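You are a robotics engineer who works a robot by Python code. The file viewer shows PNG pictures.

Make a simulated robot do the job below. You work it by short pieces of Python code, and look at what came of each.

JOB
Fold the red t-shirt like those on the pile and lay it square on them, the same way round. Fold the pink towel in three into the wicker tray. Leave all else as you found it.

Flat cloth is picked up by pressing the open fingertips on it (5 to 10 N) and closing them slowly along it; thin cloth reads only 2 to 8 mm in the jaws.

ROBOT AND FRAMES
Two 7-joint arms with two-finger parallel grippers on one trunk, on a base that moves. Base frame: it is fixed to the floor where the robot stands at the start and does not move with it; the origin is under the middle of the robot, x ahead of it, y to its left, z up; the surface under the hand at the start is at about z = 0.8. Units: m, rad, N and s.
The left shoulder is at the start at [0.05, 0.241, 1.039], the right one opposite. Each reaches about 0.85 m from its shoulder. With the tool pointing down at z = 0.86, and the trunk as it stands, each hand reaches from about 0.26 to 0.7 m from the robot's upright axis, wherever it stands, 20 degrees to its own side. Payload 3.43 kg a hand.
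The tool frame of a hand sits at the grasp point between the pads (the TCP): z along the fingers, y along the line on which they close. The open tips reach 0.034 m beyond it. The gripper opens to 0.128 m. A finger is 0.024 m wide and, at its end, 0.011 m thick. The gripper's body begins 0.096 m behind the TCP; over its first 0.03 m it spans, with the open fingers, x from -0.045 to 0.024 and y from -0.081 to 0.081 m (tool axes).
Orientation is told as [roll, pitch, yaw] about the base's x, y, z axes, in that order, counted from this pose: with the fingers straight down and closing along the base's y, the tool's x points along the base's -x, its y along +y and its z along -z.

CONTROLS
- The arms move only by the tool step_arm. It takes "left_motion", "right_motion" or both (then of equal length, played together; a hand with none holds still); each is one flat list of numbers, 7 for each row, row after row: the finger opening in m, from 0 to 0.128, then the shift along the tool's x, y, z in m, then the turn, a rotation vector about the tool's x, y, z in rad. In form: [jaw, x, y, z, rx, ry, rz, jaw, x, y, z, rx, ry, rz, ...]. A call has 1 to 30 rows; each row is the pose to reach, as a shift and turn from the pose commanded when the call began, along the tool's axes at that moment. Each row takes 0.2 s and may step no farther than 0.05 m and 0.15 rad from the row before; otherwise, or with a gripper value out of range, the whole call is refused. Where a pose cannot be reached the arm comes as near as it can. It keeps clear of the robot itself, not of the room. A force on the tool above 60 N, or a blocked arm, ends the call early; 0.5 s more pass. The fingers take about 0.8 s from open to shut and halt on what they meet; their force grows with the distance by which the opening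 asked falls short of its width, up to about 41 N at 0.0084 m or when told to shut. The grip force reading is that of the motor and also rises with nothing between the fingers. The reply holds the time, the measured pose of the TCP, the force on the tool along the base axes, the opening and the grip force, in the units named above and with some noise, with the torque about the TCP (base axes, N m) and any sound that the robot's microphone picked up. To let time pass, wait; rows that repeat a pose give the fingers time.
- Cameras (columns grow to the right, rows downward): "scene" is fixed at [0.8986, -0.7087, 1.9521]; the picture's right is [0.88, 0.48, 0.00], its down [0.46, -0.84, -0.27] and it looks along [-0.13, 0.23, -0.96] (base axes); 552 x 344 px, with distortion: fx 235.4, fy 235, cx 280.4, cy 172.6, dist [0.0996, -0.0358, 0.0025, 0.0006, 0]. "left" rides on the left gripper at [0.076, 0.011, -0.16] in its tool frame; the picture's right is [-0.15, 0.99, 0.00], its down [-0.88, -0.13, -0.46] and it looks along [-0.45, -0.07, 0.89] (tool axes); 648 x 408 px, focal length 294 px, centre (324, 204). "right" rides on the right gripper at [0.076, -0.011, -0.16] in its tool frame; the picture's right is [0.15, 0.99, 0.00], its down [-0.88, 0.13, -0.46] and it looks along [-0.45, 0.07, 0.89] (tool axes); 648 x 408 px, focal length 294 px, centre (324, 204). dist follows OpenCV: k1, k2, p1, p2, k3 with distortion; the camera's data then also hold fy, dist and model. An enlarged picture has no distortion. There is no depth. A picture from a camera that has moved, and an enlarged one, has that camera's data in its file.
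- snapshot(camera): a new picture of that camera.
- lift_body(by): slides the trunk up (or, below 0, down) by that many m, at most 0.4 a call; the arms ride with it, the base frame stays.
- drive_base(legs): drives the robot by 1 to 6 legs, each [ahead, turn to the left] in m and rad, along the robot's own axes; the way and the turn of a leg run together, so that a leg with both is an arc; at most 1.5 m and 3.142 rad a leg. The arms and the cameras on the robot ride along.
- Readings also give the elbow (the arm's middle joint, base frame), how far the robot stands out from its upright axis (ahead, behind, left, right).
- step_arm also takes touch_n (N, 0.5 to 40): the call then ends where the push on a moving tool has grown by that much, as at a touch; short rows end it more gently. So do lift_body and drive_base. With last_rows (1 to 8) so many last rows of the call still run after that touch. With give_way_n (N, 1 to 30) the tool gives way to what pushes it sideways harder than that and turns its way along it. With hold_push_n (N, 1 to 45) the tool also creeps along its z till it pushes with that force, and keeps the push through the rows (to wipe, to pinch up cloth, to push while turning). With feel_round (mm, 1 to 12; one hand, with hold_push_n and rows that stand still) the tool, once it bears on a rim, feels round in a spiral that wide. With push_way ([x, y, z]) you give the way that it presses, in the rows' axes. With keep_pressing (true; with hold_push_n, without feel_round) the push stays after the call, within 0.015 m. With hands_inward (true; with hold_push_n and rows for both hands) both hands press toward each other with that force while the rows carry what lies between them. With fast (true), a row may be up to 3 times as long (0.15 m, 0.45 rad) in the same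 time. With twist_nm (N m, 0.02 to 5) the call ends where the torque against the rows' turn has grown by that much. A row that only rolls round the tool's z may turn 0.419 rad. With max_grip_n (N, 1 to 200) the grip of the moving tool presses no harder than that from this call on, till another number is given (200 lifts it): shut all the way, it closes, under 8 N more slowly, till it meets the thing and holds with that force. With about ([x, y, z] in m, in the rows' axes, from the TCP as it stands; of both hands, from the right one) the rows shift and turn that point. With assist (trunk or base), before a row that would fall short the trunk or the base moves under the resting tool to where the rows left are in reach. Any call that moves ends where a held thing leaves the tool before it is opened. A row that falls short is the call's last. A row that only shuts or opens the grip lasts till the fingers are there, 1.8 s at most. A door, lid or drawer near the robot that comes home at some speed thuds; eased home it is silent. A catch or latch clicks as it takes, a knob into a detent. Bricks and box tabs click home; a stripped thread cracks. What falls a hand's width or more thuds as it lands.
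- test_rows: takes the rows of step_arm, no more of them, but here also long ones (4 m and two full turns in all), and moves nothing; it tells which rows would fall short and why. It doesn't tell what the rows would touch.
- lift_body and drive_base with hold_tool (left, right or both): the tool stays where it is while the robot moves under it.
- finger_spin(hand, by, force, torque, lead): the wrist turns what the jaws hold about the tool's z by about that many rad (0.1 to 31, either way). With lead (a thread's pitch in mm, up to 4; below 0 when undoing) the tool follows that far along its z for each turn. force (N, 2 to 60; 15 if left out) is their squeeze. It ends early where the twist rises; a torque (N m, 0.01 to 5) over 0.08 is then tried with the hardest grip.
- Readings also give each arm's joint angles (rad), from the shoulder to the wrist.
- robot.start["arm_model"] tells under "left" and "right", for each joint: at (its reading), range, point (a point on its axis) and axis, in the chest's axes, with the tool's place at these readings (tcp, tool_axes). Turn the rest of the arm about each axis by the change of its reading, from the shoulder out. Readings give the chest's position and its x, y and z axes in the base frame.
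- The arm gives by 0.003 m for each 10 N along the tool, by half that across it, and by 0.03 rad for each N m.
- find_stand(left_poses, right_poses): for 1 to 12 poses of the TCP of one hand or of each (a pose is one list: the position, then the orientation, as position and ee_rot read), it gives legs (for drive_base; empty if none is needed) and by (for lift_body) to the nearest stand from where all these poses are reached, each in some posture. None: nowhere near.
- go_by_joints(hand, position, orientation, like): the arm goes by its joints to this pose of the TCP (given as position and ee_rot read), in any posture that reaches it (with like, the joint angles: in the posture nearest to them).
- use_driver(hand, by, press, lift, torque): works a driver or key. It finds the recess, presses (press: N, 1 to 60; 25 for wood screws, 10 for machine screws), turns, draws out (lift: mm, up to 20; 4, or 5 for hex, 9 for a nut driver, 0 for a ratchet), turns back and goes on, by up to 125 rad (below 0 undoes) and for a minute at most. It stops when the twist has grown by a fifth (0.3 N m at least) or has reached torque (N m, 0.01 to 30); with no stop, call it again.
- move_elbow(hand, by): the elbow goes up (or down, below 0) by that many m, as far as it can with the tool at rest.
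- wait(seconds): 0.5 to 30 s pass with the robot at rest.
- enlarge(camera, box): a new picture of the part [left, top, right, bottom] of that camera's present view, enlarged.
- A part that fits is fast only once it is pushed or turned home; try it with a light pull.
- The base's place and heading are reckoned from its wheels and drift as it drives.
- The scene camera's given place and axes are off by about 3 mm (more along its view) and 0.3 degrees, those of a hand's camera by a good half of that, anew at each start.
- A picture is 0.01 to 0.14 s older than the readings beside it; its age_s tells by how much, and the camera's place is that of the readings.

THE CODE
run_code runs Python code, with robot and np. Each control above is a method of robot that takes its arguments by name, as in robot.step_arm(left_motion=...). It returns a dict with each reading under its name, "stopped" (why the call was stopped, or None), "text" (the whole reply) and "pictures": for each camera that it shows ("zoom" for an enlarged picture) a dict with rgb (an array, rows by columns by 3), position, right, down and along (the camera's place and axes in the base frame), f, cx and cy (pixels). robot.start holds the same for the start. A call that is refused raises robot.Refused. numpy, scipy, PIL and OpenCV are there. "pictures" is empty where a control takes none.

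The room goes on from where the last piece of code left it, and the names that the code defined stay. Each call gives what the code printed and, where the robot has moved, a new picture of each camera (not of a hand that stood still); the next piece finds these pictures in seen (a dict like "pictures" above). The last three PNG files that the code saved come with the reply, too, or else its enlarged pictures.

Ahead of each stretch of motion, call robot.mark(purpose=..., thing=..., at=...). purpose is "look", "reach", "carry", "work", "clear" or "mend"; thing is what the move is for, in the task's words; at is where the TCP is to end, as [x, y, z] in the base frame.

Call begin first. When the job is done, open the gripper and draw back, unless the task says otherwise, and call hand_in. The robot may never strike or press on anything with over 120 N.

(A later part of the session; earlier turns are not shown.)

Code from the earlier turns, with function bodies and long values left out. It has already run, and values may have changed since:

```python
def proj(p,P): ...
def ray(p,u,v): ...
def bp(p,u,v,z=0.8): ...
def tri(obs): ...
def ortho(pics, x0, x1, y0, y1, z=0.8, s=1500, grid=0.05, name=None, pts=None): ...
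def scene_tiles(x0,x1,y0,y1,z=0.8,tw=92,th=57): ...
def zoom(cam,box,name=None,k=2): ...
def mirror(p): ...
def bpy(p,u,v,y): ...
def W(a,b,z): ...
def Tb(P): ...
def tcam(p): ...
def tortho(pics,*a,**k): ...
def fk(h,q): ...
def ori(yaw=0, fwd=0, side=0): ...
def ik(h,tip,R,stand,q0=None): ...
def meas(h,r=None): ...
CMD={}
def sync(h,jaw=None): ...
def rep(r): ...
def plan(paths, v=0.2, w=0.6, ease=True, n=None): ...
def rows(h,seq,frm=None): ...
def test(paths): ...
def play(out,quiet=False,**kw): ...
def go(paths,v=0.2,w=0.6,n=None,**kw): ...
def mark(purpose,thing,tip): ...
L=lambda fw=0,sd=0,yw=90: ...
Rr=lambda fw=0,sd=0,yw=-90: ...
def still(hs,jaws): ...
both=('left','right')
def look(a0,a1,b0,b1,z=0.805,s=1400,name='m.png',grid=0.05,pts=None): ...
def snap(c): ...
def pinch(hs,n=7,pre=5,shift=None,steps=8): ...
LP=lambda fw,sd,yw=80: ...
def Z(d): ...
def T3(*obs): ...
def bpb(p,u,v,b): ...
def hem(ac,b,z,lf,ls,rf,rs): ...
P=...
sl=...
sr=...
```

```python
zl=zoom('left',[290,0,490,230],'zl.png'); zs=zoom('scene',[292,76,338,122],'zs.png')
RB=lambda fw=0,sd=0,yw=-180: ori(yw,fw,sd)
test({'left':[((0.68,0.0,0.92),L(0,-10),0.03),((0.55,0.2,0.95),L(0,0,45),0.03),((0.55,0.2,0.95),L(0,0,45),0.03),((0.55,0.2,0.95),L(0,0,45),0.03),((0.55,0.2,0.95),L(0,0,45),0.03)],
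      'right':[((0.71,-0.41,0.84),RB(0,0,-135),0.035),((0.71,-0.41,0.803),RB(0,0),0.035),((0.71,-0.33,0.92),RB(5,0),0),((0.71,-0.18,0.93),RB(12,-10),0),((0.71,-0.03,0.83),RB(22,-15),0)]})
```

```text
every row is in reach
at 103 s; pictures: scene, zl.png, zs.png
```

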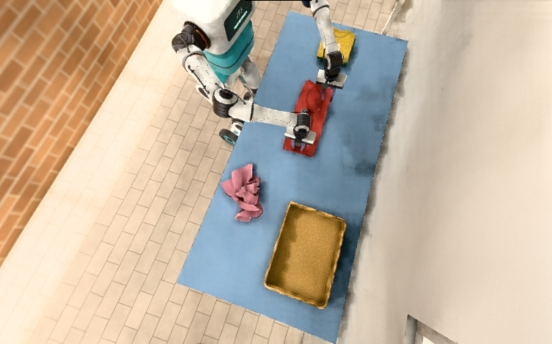

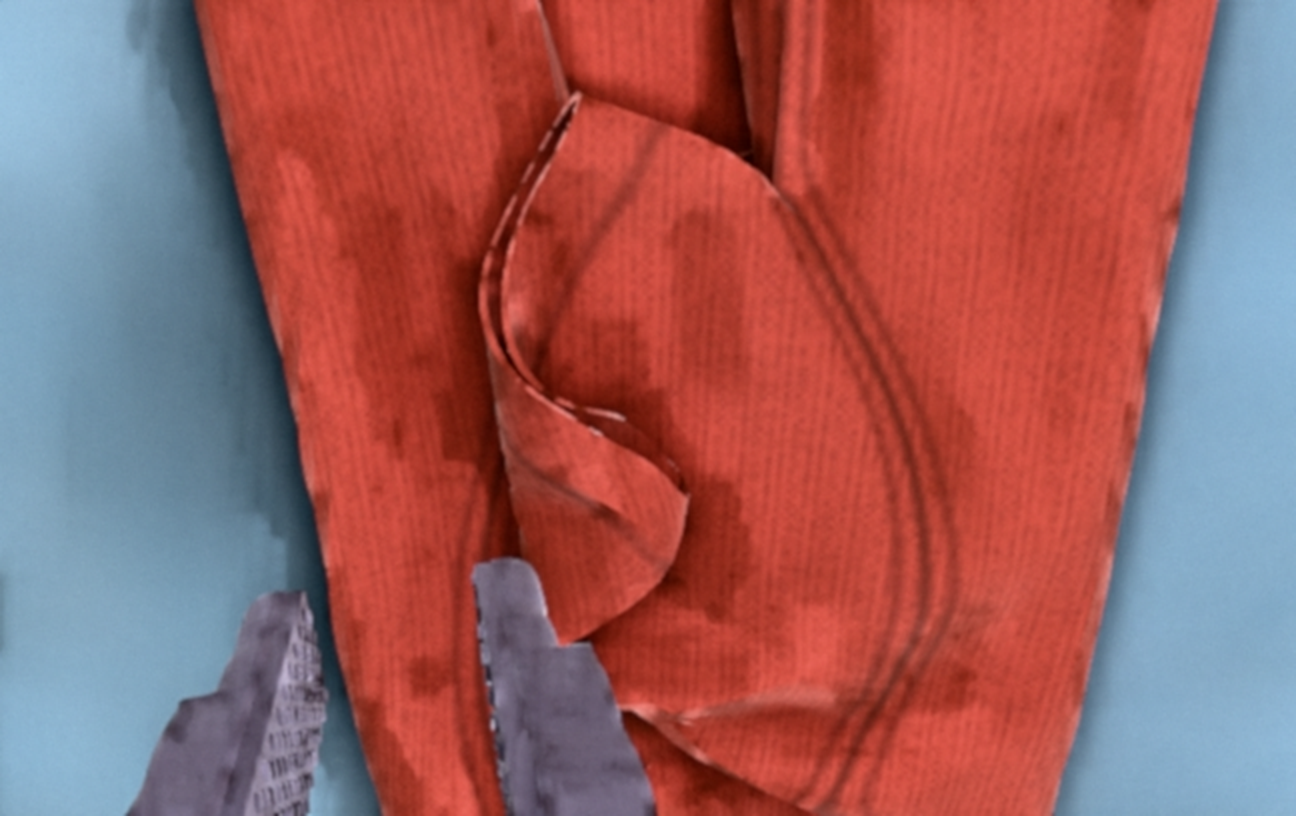

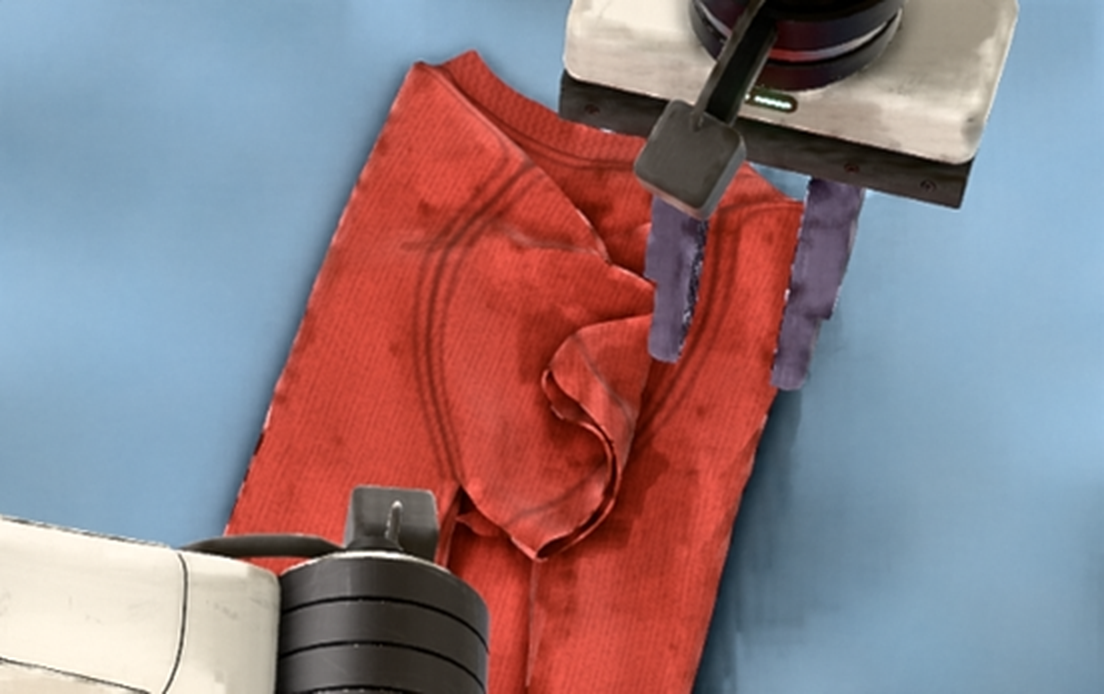

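```python
mark('work','red t-shirt',(0.78,-0.12,0.822))
P={'left':[((0.735,-0.114,0.858),L(3),0.015),((0.695,-0.122,0.845),L(2),0.008),((0.688,-0.122,0.824),L(2),0.008),((0.73,-0.121,0.8225),L(4),0.008),((0.772,-0.12,0.821),L(8),0.008),((0.778,-0.11,0.85),L(9),0.008)],
   'right':[((0.707,-0.412,0.843),RB(0,0,-105),0.034),((0.709,-0.413,0.843),RB(0,0,-123),0.034),((0.711,-0.414,0.843),RB(0,0,-134),0.034),((0.712,-0.415,0.842),RB(0,0,-153),0.034),((0.713,-0.415,0.838),RB(0,0,-170),0.034),((0.713,-0.415,0.83),RB(0,0,-180),0.034)]}
r=go(P,v=0.09,quiet=True)
mark('reach','red t-shirt',(0.713,-0.415,0.803))
P={'left':[((0.74,-0.02,0.90),L(9,0,60),0.03),((0.66,0.20,0.94),L(10,0,30),0.05)],
   'right':[((0.713,-0.415,0.824),RB(),0.034),((0.713,-0.415,0.815),RB(),0.034)]}
r=go(P,v=0.22)
T1=look(0.5,0.9,-0.48,0.1,s=1900)
tortho(snap('right'),0.58,0.84,-0.48,-0.25,z=0.805,s=2600,grid=0.02,name='r.png');
```

```text
t 109.1 stopped: None
  left tip [0.66  0.2   0.938] z [ 0.177  0.001 -0.984] F [-0.5 -0.7  0.1] jaw 0.049 grip 0.1 q [ 2.18  1.12 -2.1   2.03 -1.48  1.39 -1.59]
  right tip [ 0.713 -0.415  0.811] z [ 0.004  0.004 -1.   ] F [-0.1  0.9  1. ] jaw 0.035 grip 0.0 q [ 1.71  0.48 -2.16  0.96 -1.15  1.22  0.19]
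  base [0.1677, -0.0013, -0.004] chest z 1.1481
at 109 s; pictures: scene, right, left, m.png, r.png
```

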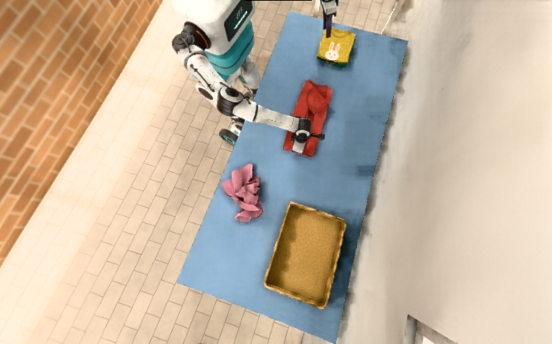

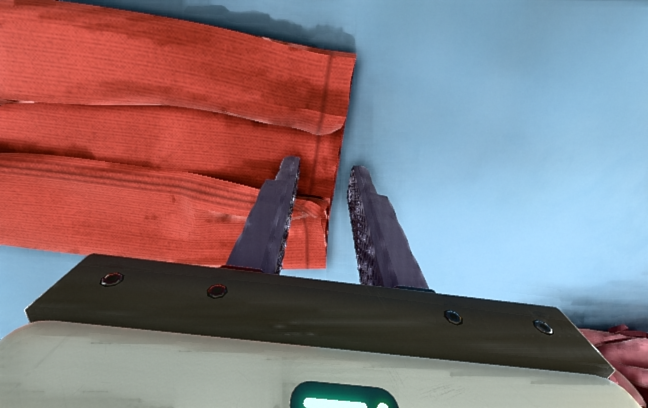

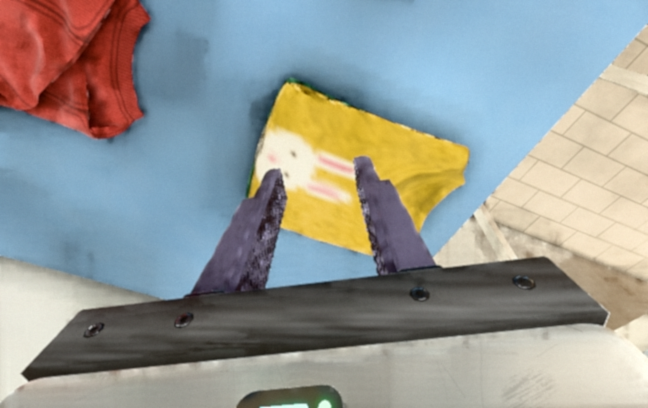

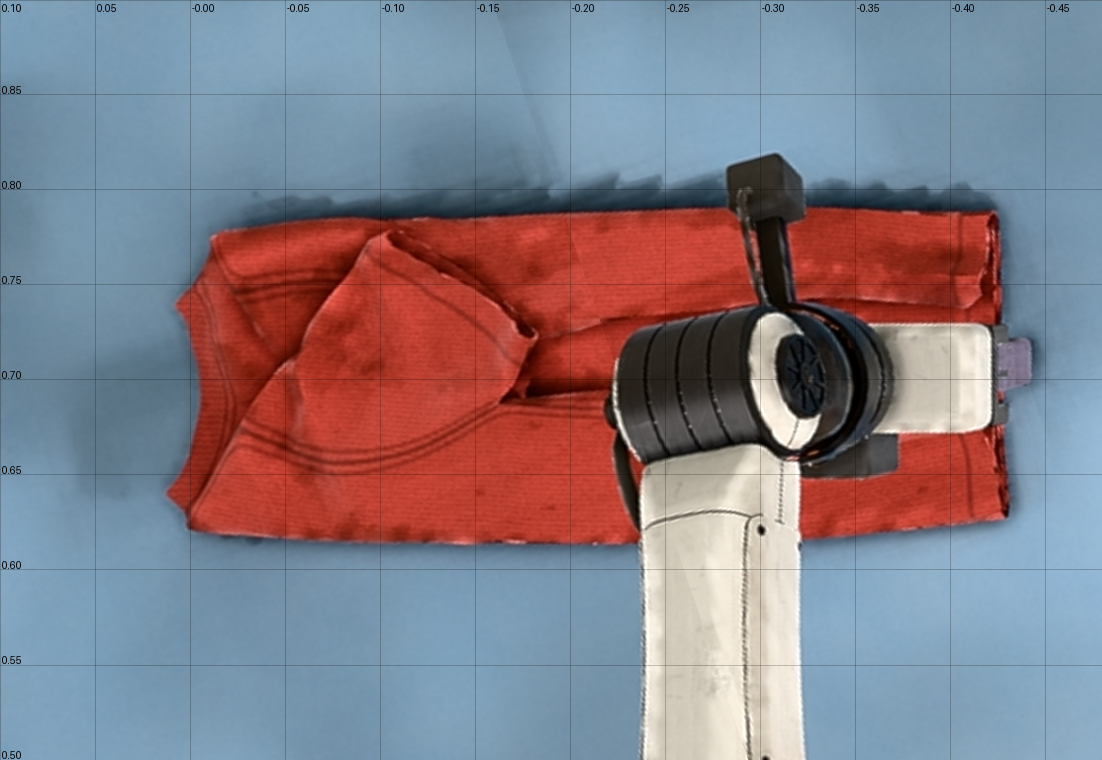

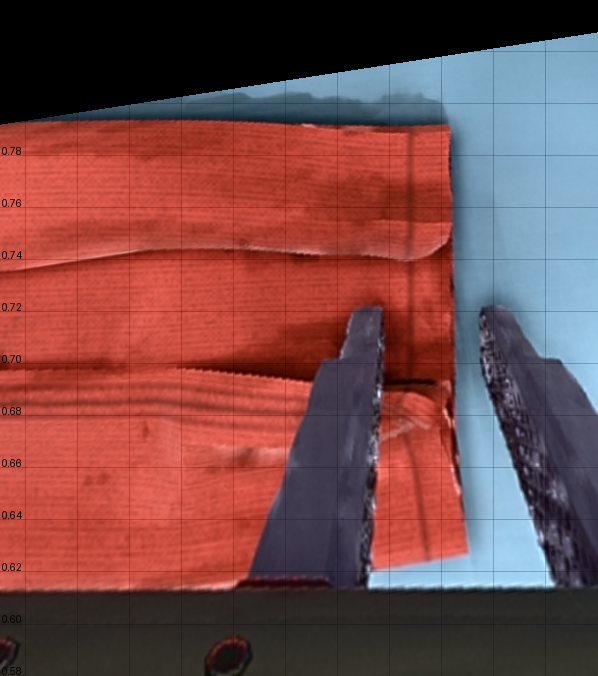

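```python
mark('work','red t-shirt',(0.712,-0.397,0.803))
CMD['right'][0]=CMD['right'][0].copy()
t,R,j=CMD['right']
seq=[(t+[-0.001,0.003,0],R,j)]*4+[(t+[-0.001,0.003+0.016*k/8,0],R,j*(1-k/8)) for k in range(1,9)]+[(t+[-0.001,0.019,0],R,0.0)]*2
r=robot.step_arm(right_motion=rows('right',seq),hold_push_n=7); rep(r); sync('right',0.0)
zoom('right',[180,20,480,280],'zr.png');
```

```text
t 112.0 stopped: None
  left tip [0.66  0.2   0.938] z [ 0.178 -0.    -0.984] F [-0.6 -0.2 -0.5] jaw 0.049 grip 0.1 q [ 2.18  1.12 -2.1   2.03 -1.49  1.39 -1.59]
  right tip [ 0.713 -0.397  0.802] z [ 0.009  0.003 -1.   ] F [-0.7 -3.3  7.8] jaw 0.0046 grip 7.7 q [ 1.7   0.46 -2.15  1.   -1.17  1.19  0.24]
  base [0.1677, -0.0013, -0.004] chest z 1.1482
at 112 s; pictures: scene, right, zr.png
```

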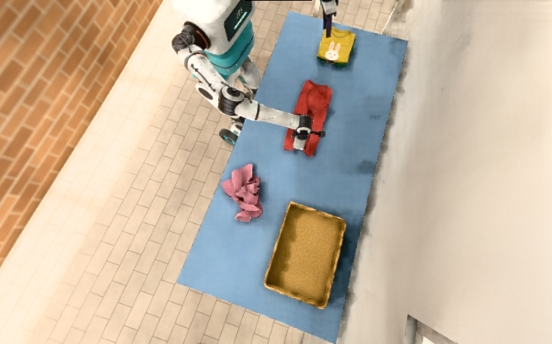

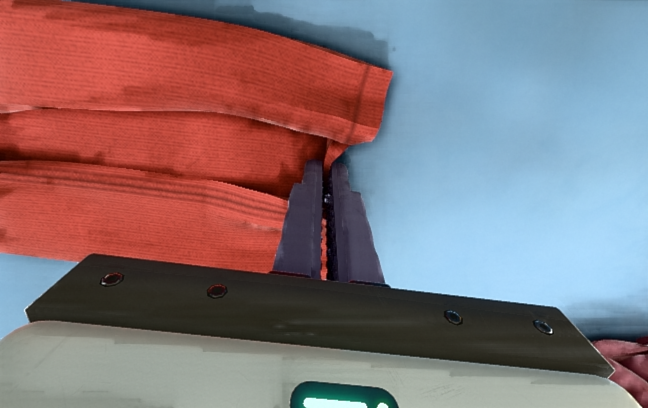

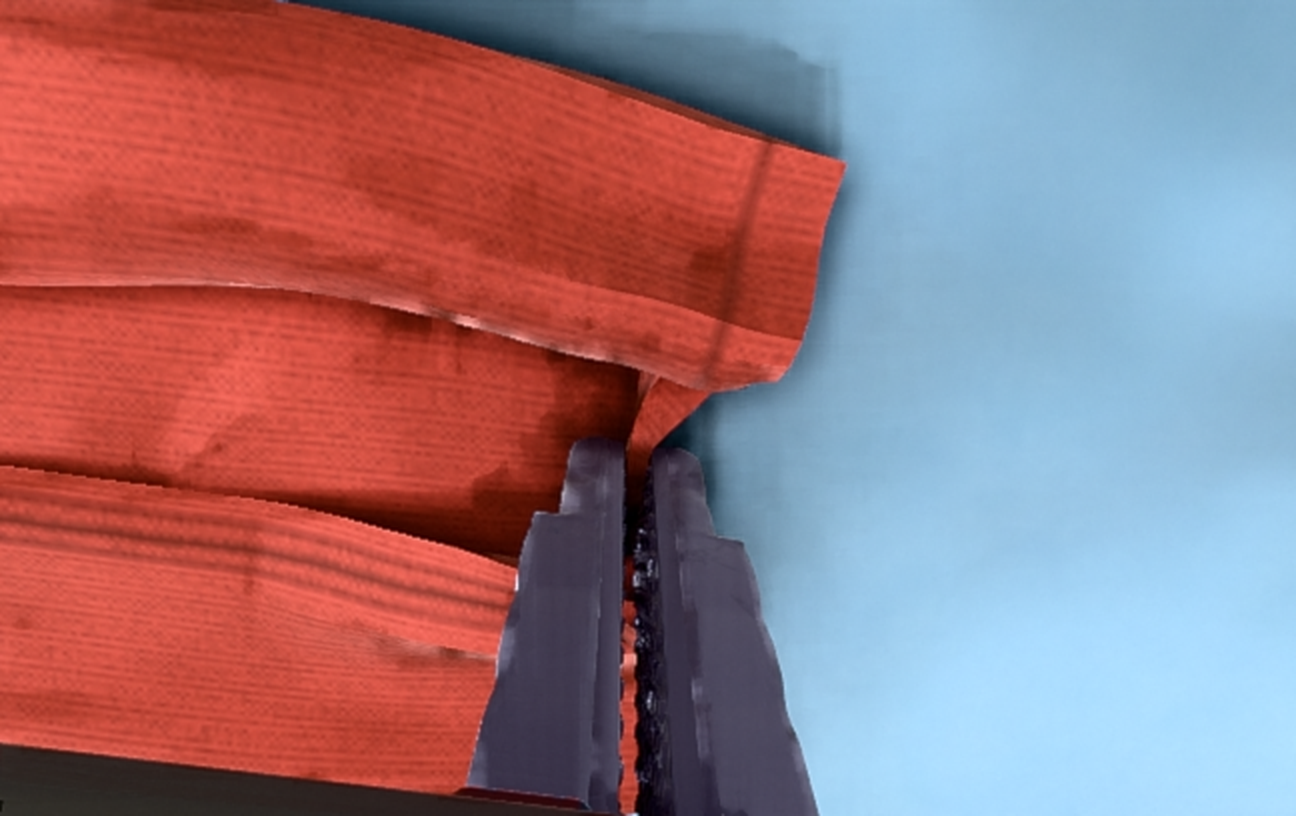

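```python
mark('work','red t-shirt',(0.705,-0.035,0.835))
P={'right':[((0.712,-0.382,0.85),RB(1,2),0),((0.71,-0.325,0.915),RB(4,0),0),((0.708,-0.23,0.945),RB(9,-6),0),((0.706,-0.15,0.925),RB(14,-11),0)]}
r=go(P,v=0.14)
zoom('scene',[275,60,365,150],'zs.png');
```

```text
t 115.4 stopped: None
  left tip [0.66  0.2   0.938] z [ 0.177  0.001 -0.984] F [-0.9 -1.4 -0.9] jaw 0.049 grip 0.1 q [ 2.17  1.12 -2.1   2.03 -1.49  1.39 -1.59]
  right tip [ 0.706 -0.149  0.921] z [ 0.233 -0.188 -0.954] F [ 0.1 -0.5 -0.9] jaw 0.0042 grip 6.7 q [ 2.03  0.01 -2.13  1.35 -1.28  1.22  1.04]
  base [0.1677, -0.0013, -0.004] chest z 1.1487
at 116 s; pictures: scene, right, zs.png
```

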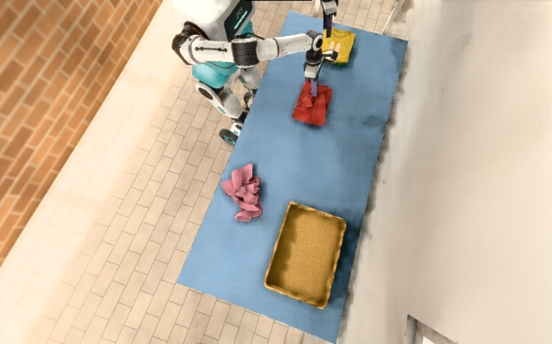

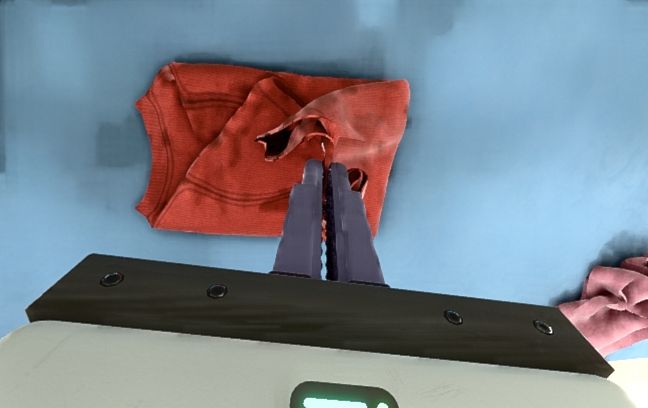

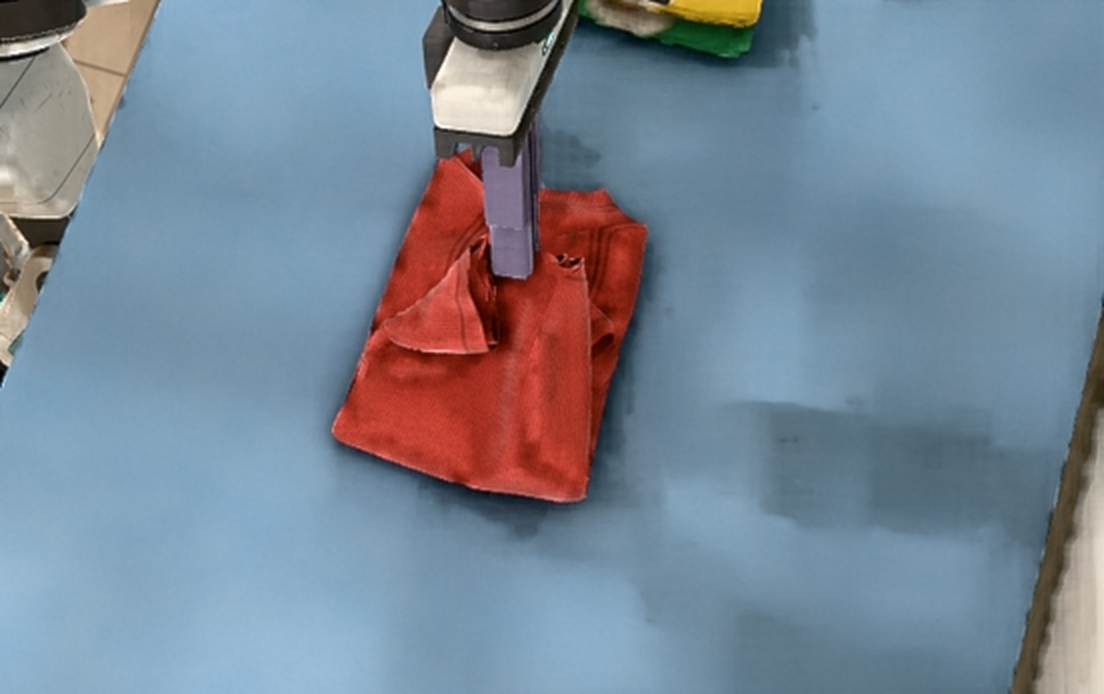

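```python
zr=zoom('right',[230,70,420,220],'zr.png'); zs=zoom('scene',[298,82,338,127],'zs.png'); zl=zoom('left',[0,0,200,160],'zl.png')
```

```text
at 117 s; pictures: zr.png, zs.png, zl.png
```

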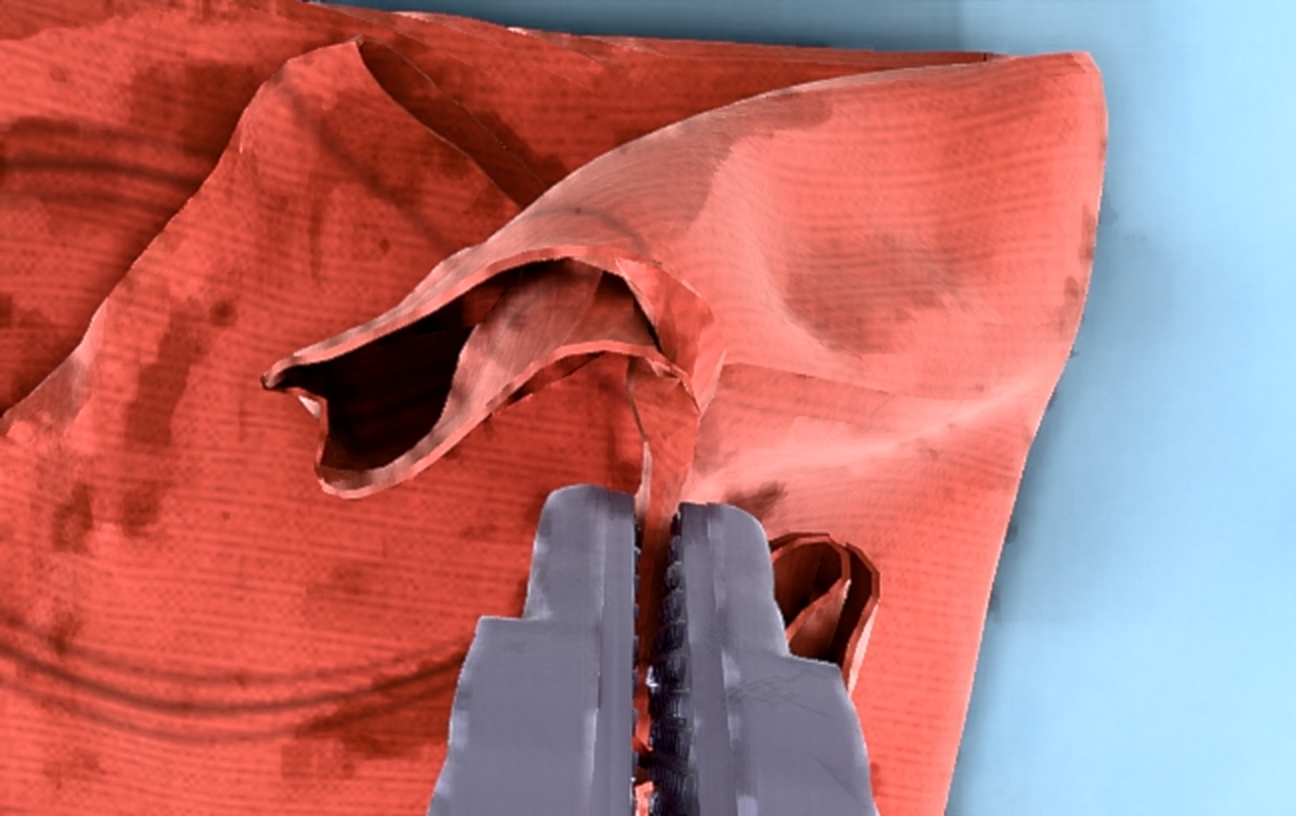

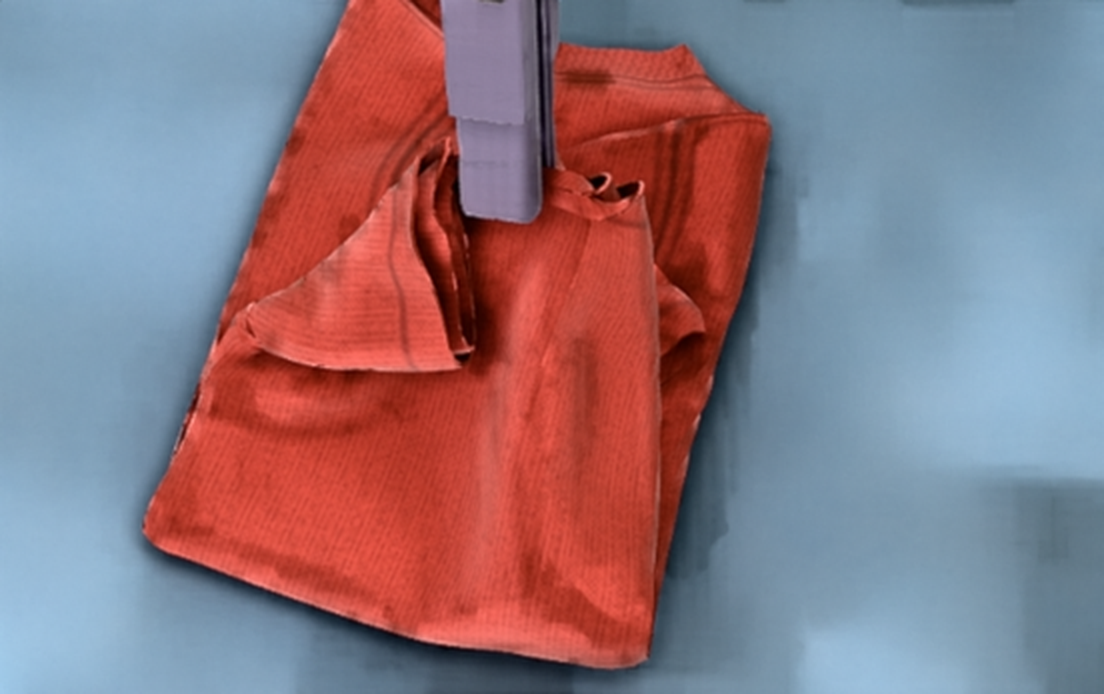

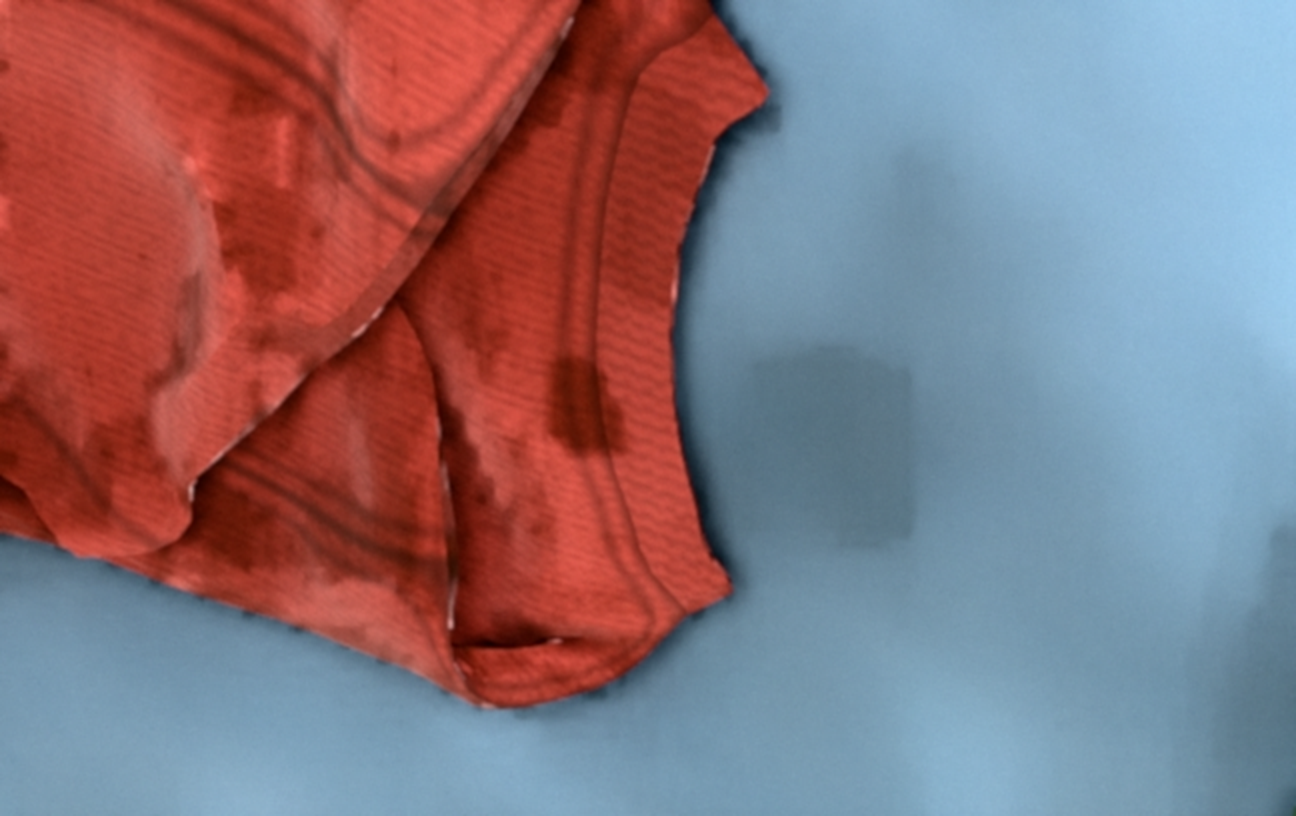

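```python
for a_,b_ in [((642,183),(265,380)),((608,176),(335,492)),((642,183),(335,492)),((600,218),(620,262)),((640,200),(560,250))]:
    print(a_,b_,T3((zs,*a_),(zr,*b_)))
print('near corner',T3((zs,465,362),(zr,875,570)), T3((zs,473,350),(zr,875,570)))
for z in (0.87,0.885,0.9,0.915): print(z,Tb(bp(zr,265/2,380/2,z)),Tb(bp(zr,335/2,492/2,z)),Tb(bp(zr,560/2,250/2,z)),Tb(bp(zr,600/2,345/2,z)))
```

```text
(642, 183) (265, 380) (array([ 0.733, -0.101,  0.876]), [array([-11.7,  -4.4]), array([  2.5, -28.9])])
(608, 176) (335, 492) (array([ 0.721, -0.112,  0.892]), [array([-13.3,  -6.4]), array([  5.7, -34.4])])
(642, 183) (335, 492) (array([ 0.727, -0.112,  0.896]), [array([-20.9, -10.3]), array([  9.9, -55.3])])
(600, 218) (620, 262) (array([ 0.739, -0.144,  0.914]), [array([9.6, 1.7]), array([-0.7, 25.8])])
(640, 200) (560, 250) (array([ 0.744, -0.136,  0.916]), [array([2. , 0.2]), array([-0.2,  5.7])])
near corner (array([ 0.705, -0.193,  0.889]), [array([ 0.1, -0.1]), array([-0.1,  0.4])]) (array([ 0.706, -0.191,  0.894]), [array([-0.5, -0.4]), array([ 0.1, -0.9])])
0.87 [ 0.724 -0.1    0.87 ] [ 0.709 -0.112  0.87 ] [ 0.748 -0.143  0.87 ] [ 0.735 -0.151  0.87 ]
0.885 [ 0.725 -0.1    0.885] [ 0.71  -0.111  0.885] [ 0.747 -0.141  0.885] [ 0.735 -0.148  0.885]
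0.9 [ 0.726 -0.101  0.9  ] [ 0.712 -0.11   0.9  ] [ 0.747 -0.138  0.9  ] [ 0.735 -0.145  0.9  ]
0.915 [ 0.726 -0.101  0.915] [ 0.713 -0.11   0.915] [ 0.746 -0.136  0.915] [ 0.735 -0.142  0.915]
at 117 s; pictures: none, as the robot has not moved
```

```python
RL=ori(90,0,-62)
P={'left':[((0.70,0.06,0.935),ori(75,3,-42),0.06),((0.73,-0.072,0.908),RL,0.065)]}
test({'left':P['left']+[((0.73,-0.125,0.882),RL,0.065)]})
mark('mend','red t-shirt',(0.73,-0.125,0.882))
r=go(P,v=0.18)
zl=zoom('left',[200,60,460,260],'zl.png'); zr=zoom('right',[170,50,420,250],'zr.png')
```

```text
every row is in reach
t 120.6 stopped: None
  left tip [ 0.731 -0.072  0.906] z [ 0.    -0.881 -0.474] F [ 0.6 -1.7  2.2] jaw 0.065 grip 0.1 q [ 1.48  0.8  -1.8   1.44 -0.44  0.71 -1.46]
  right tip [ 0.706 -0.149  0.921] z [ 0.231 -0.184 -0.955] F [ 0.  -0.9 -1.2] jaw 0.0042 grip 6.8 q [ 2.03  0.01 -2.12  1.35 -1.28  1.22  1.04]
  base [0.1677, -0.0013, -0.004] chest z 1.1484
at 121 s; pictures: scene, left, zl.png, zr.png
```

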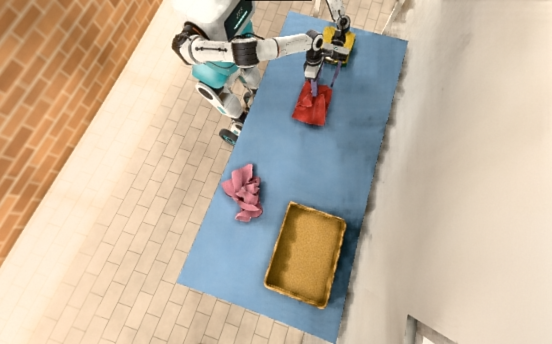

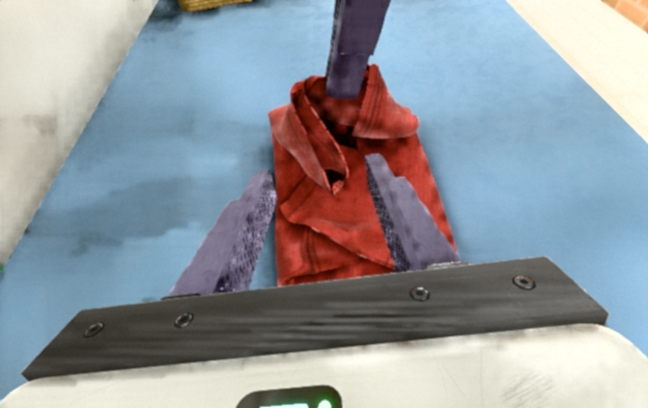

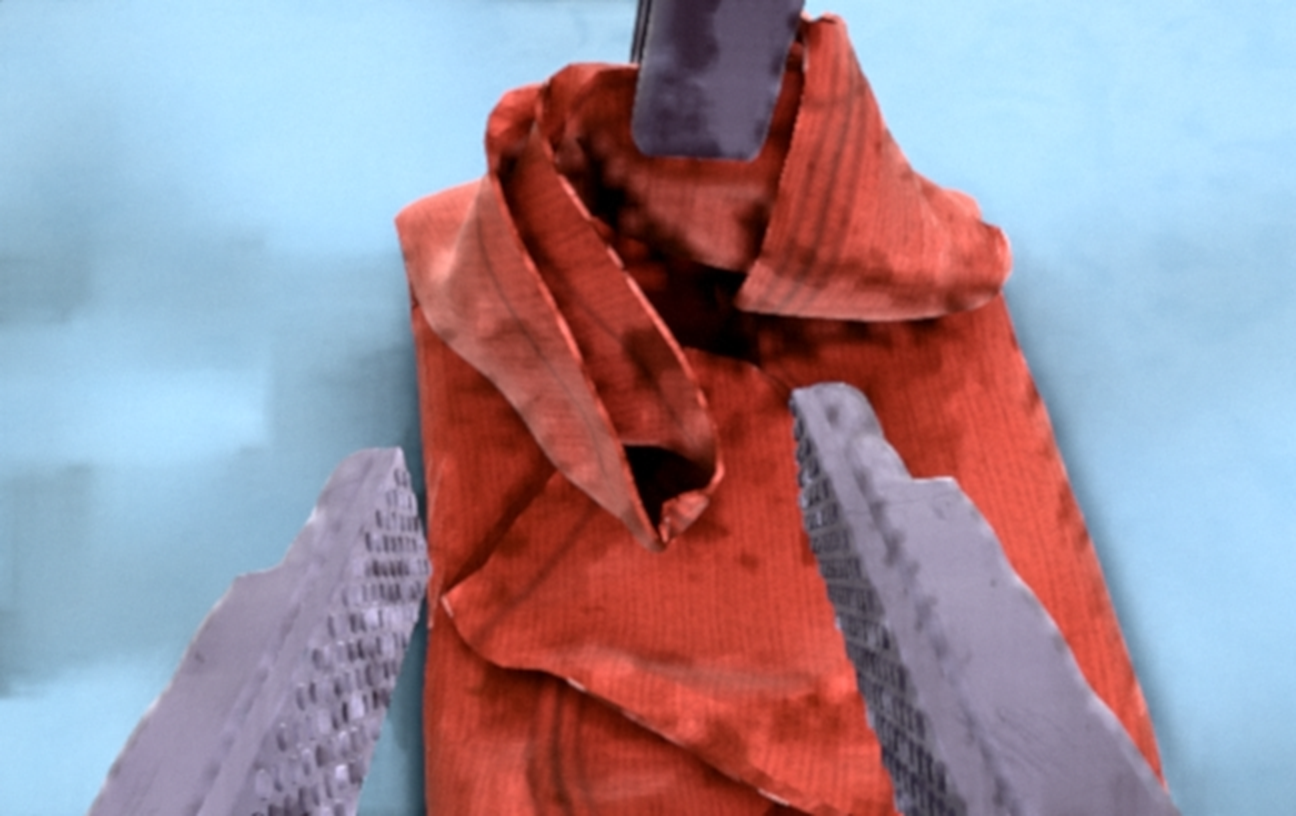

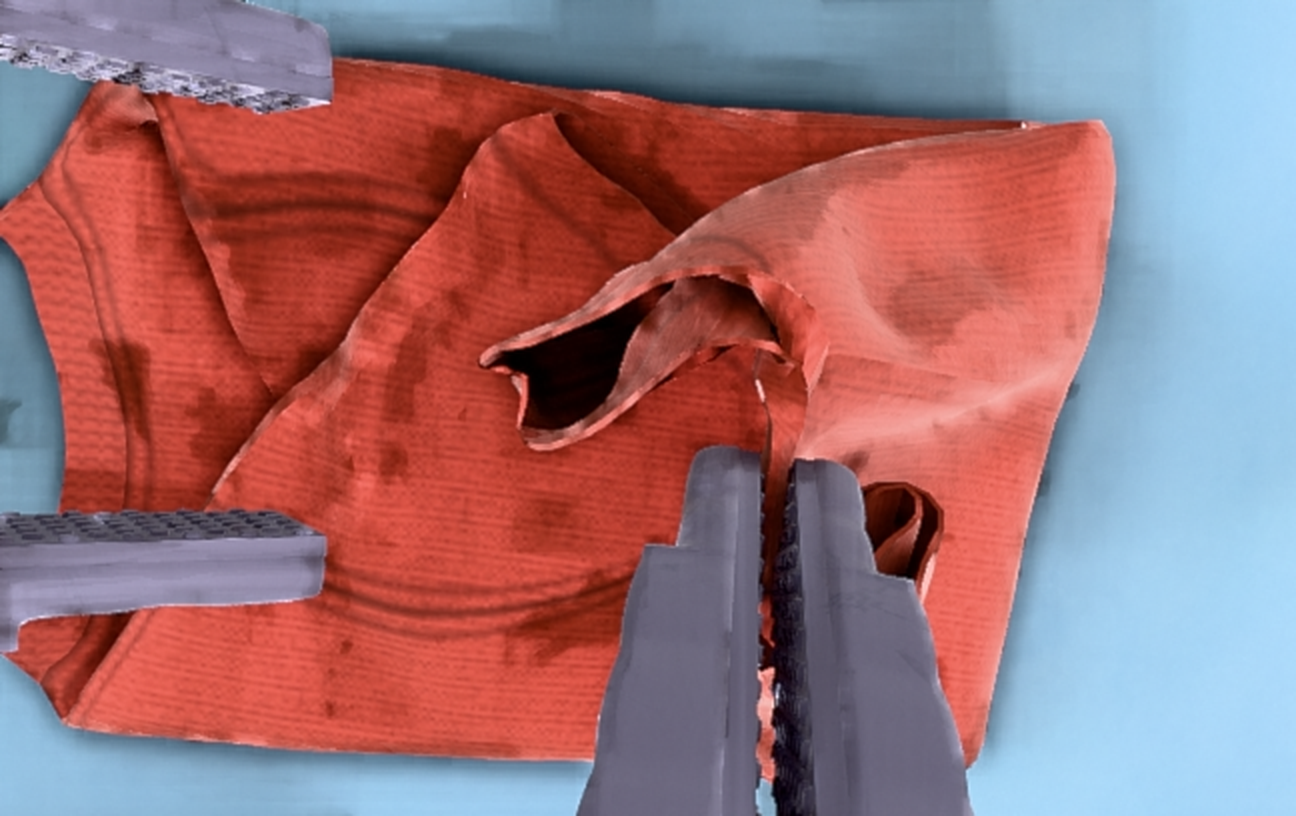

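```python
print('tip outer',T3((zl,660,545),(zr,482,362)))
print('tip inner',T3((zl,718,470),(zr,535,445)))
print('outer top',T3((zl,492,165),(zr,700,272)))
print('outer top2',T3((zl,500,100),(zr,790,290)))
print('inner top',T3((zl,545,95),(zr,750,345)))
print('fold corner',T3((zl,398,218),(zr,1105,125)))
print('near flap corner',T3((zl,740,305),(zs,450,140)))
print('near fold apex',T3((zl,1008,250),(zs,250,325)))
```

```text
tip outer (array([ 0.727, -0.099,  0.847]), [array([ 6.1, -1.6]), array([-0.5, -6.7])])
tip inner (array([ 0.711, -0.111,  0.856]), [array([ 7.2, -2.1]), array([-0.3, -7.8])])
outer top (array([ 0.747, -0.133,  0.927]), [array([ 7.4, -1.6]), array([-0.4, -9.5])])
outer top2 (array([ 0.745, -0.147,  0.931]), [array([ 5.7, -1.3]), array([-0.1, -7.4])])
inner top (array([ 0.736, -0.14 ,  0.935]), [array([ 5.6, -1.4]), array([-0.1, -7. ])])
fold corner (array([ 0.796, -0.241,  0.837]), [array([ 4.4, -0.7]), array([ 0.4, -6.1])])
near flap corner (array([ 0.692, -0.12 ,  0.896]), [array([36.5, -7.5]), array([21.1,  7.2])])
near fold apex (array([ 0.631, -0.177,  0.847]), [array([ 3.3, -0.7]), array([2. , 1.1])])
at 121 s; pictures: none, as the robot has not moved
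```

```python
mark('mend','red t-shirt',(0.733,-0.137,0.879))
r=go({'left':[((0.733,-0.10,0.897),RL,0.054),((0.733,-0.137,0.880),RL,0.052)]},v=0.08,quiet=True)
t=CMD['left'][0]
r=play({'left':[(t,RL,j) for j in (0.04,0.028,0.016,0.008,0.0,0.0)]})
zl=zoom('left',[200,60,460,260],'zl.png'); zr=zoom('right',[170,50,420,250],'zr.png')
PL=[((0.76,-0.10,0.868),ori(90,0,-60),0),((0.782,-0.055,0.85),ori(90,0,-57),0),((0.787,-0.028,0.838),ori(90,0,-55),0)]
PR=[((0.706,-0.112,0.895),RB(17,-9),0),((0.705,-0.066,0.862),RB(20,-7),0),((0.705,-0.04,0.838),RB(22,-5),0)]
test({'left':PL,'right':PR})
```

```text
t 125.1 stopped: None
  left tip [ 0.734 -0.136  0.877] z [ 0.    -0.881 -0.474] F [ 1.7 -0.5  3.9] jaw 0.0027 grip 41.2 q [ 1.41  0.62 -1.78  1.34 -0.46  0.62 -1.44]
  right tip [ 0.706 -0.149  0.921] z [ 0.231 -0.184 -0.955] F [ 0.  -0.9 -1.2] jaw 0.0042 grip 6.6 q [ 2.03  0.01 -2.12  1.35 -1.28  1.22  1.04]
  base [0.1677, -0.0013, -0.004] chest z 1.1484
every row is in reach
at 125 s; pictures: scene, left, zl.png, zr.png
```

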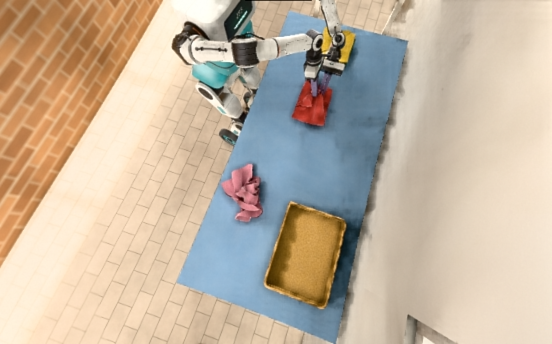

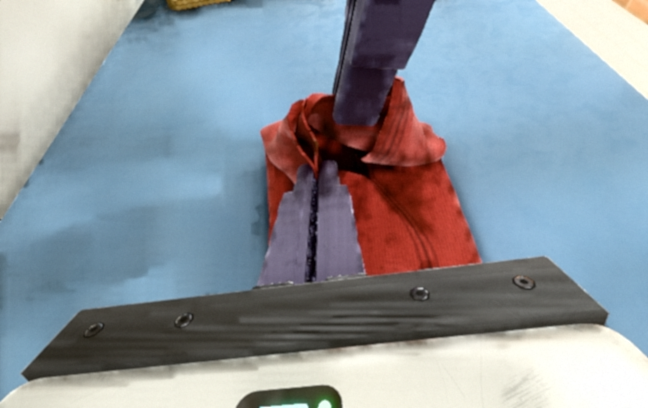

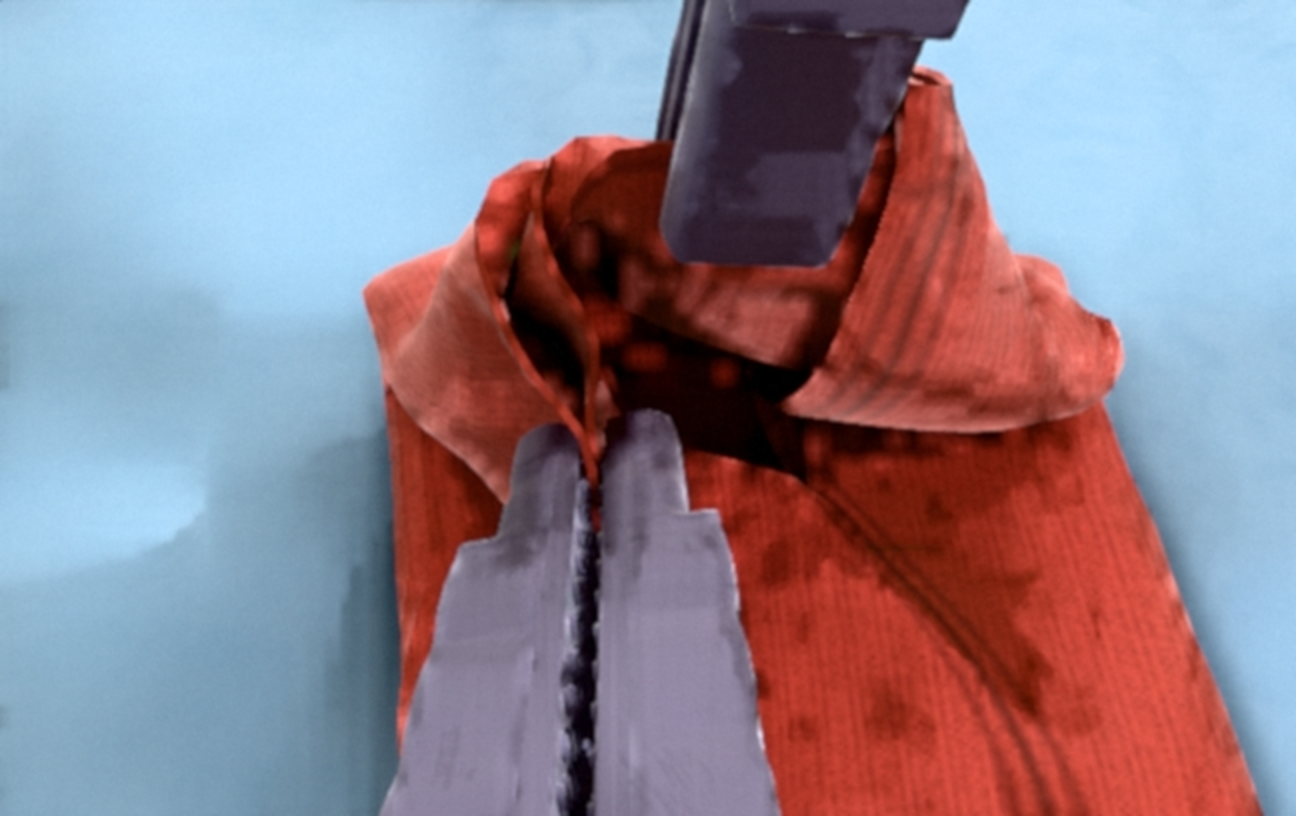

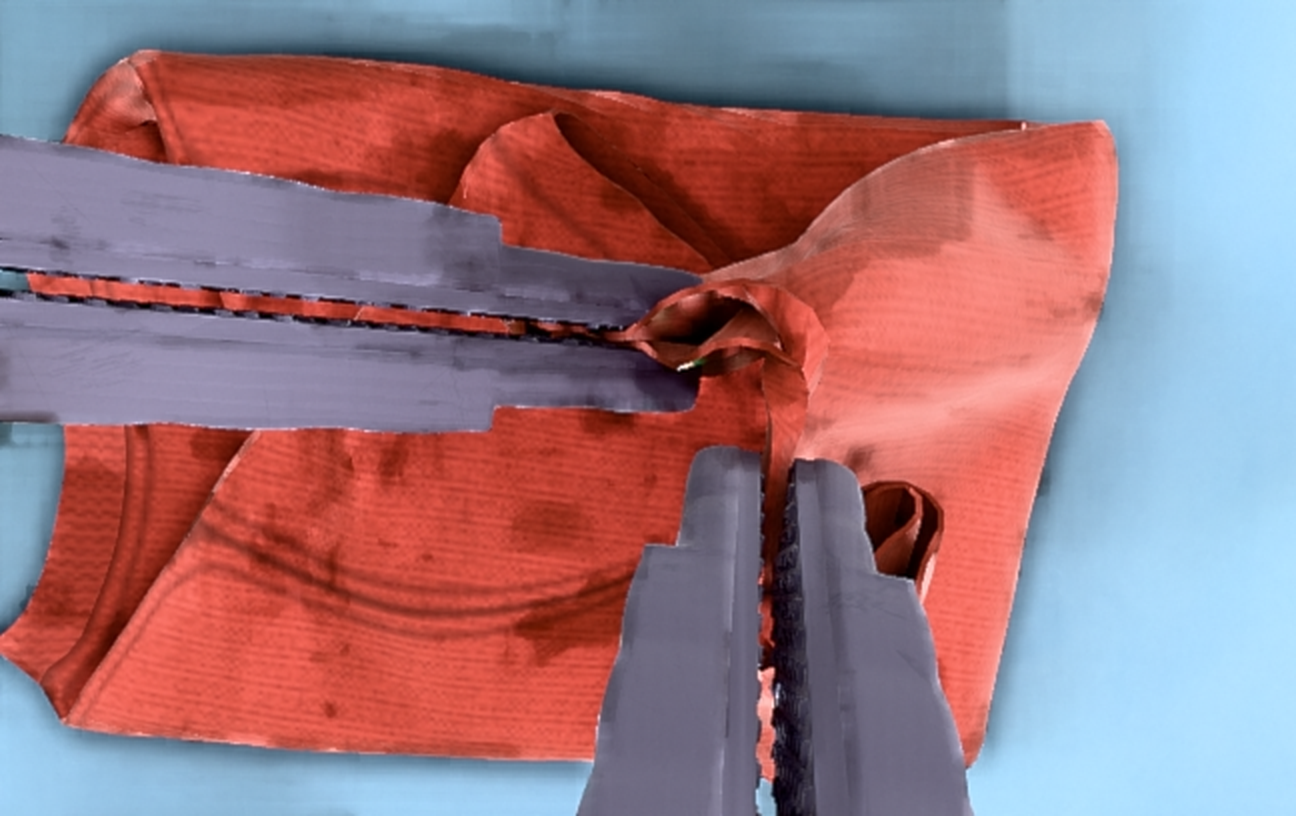

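```python
PL=[((0.746,-0.086,0.886),ori(90,0,-61),0),((0.763,-0.045,0.869),ori(90,0,-58),0),((0.787,-0.028,0.840),ori(90,0,-55),0)]
PR=[((0.706,-0.099,0.908),RB(17,-9),0),((0.705,-0.058,0.874),RB(20,-7),0),((0.705,-0.041,0.840),RB(22,-5),0)]
mark('work','red t-shirt',(0.705,-0.041,0.84))
r=go({'left':PL,'right':PR},v=0.08)
zl=zoom('left',[200,20,560,260],'zl.png'); zr=zoom('right',[230,20,600,270],'zr.png')
T1=look(0.56,0.86,-0.28,0.08,z=0.815,s=3000,grid=0.02)
```

```text
t 127.9 stopped: None
  left tip [ 0.786 -0.027  0.837] z [-0.007 -0.815 -0.579] F [-4.  -1.8  2.3] jaw 0.0027 grip 40.7 q [ 1.4   0.66 -1.8   1.04 -0.46  0.92 -1.57]
  right tip [ 0.707 -0.04   0.837] z [ 0.371 -0.082 -0.925] F [4.1 1.5 1.1] jaw 0.0042 grip 6.3 q [ 1.83 -0.18 -2.1   1.32 -1.58  1.06  1.37]
  base [0.1677, -0.0013, -0.004] chest z 1.1481
at 130 s; pictures: scene, right, left, zl.png, zr.png, m.png
```

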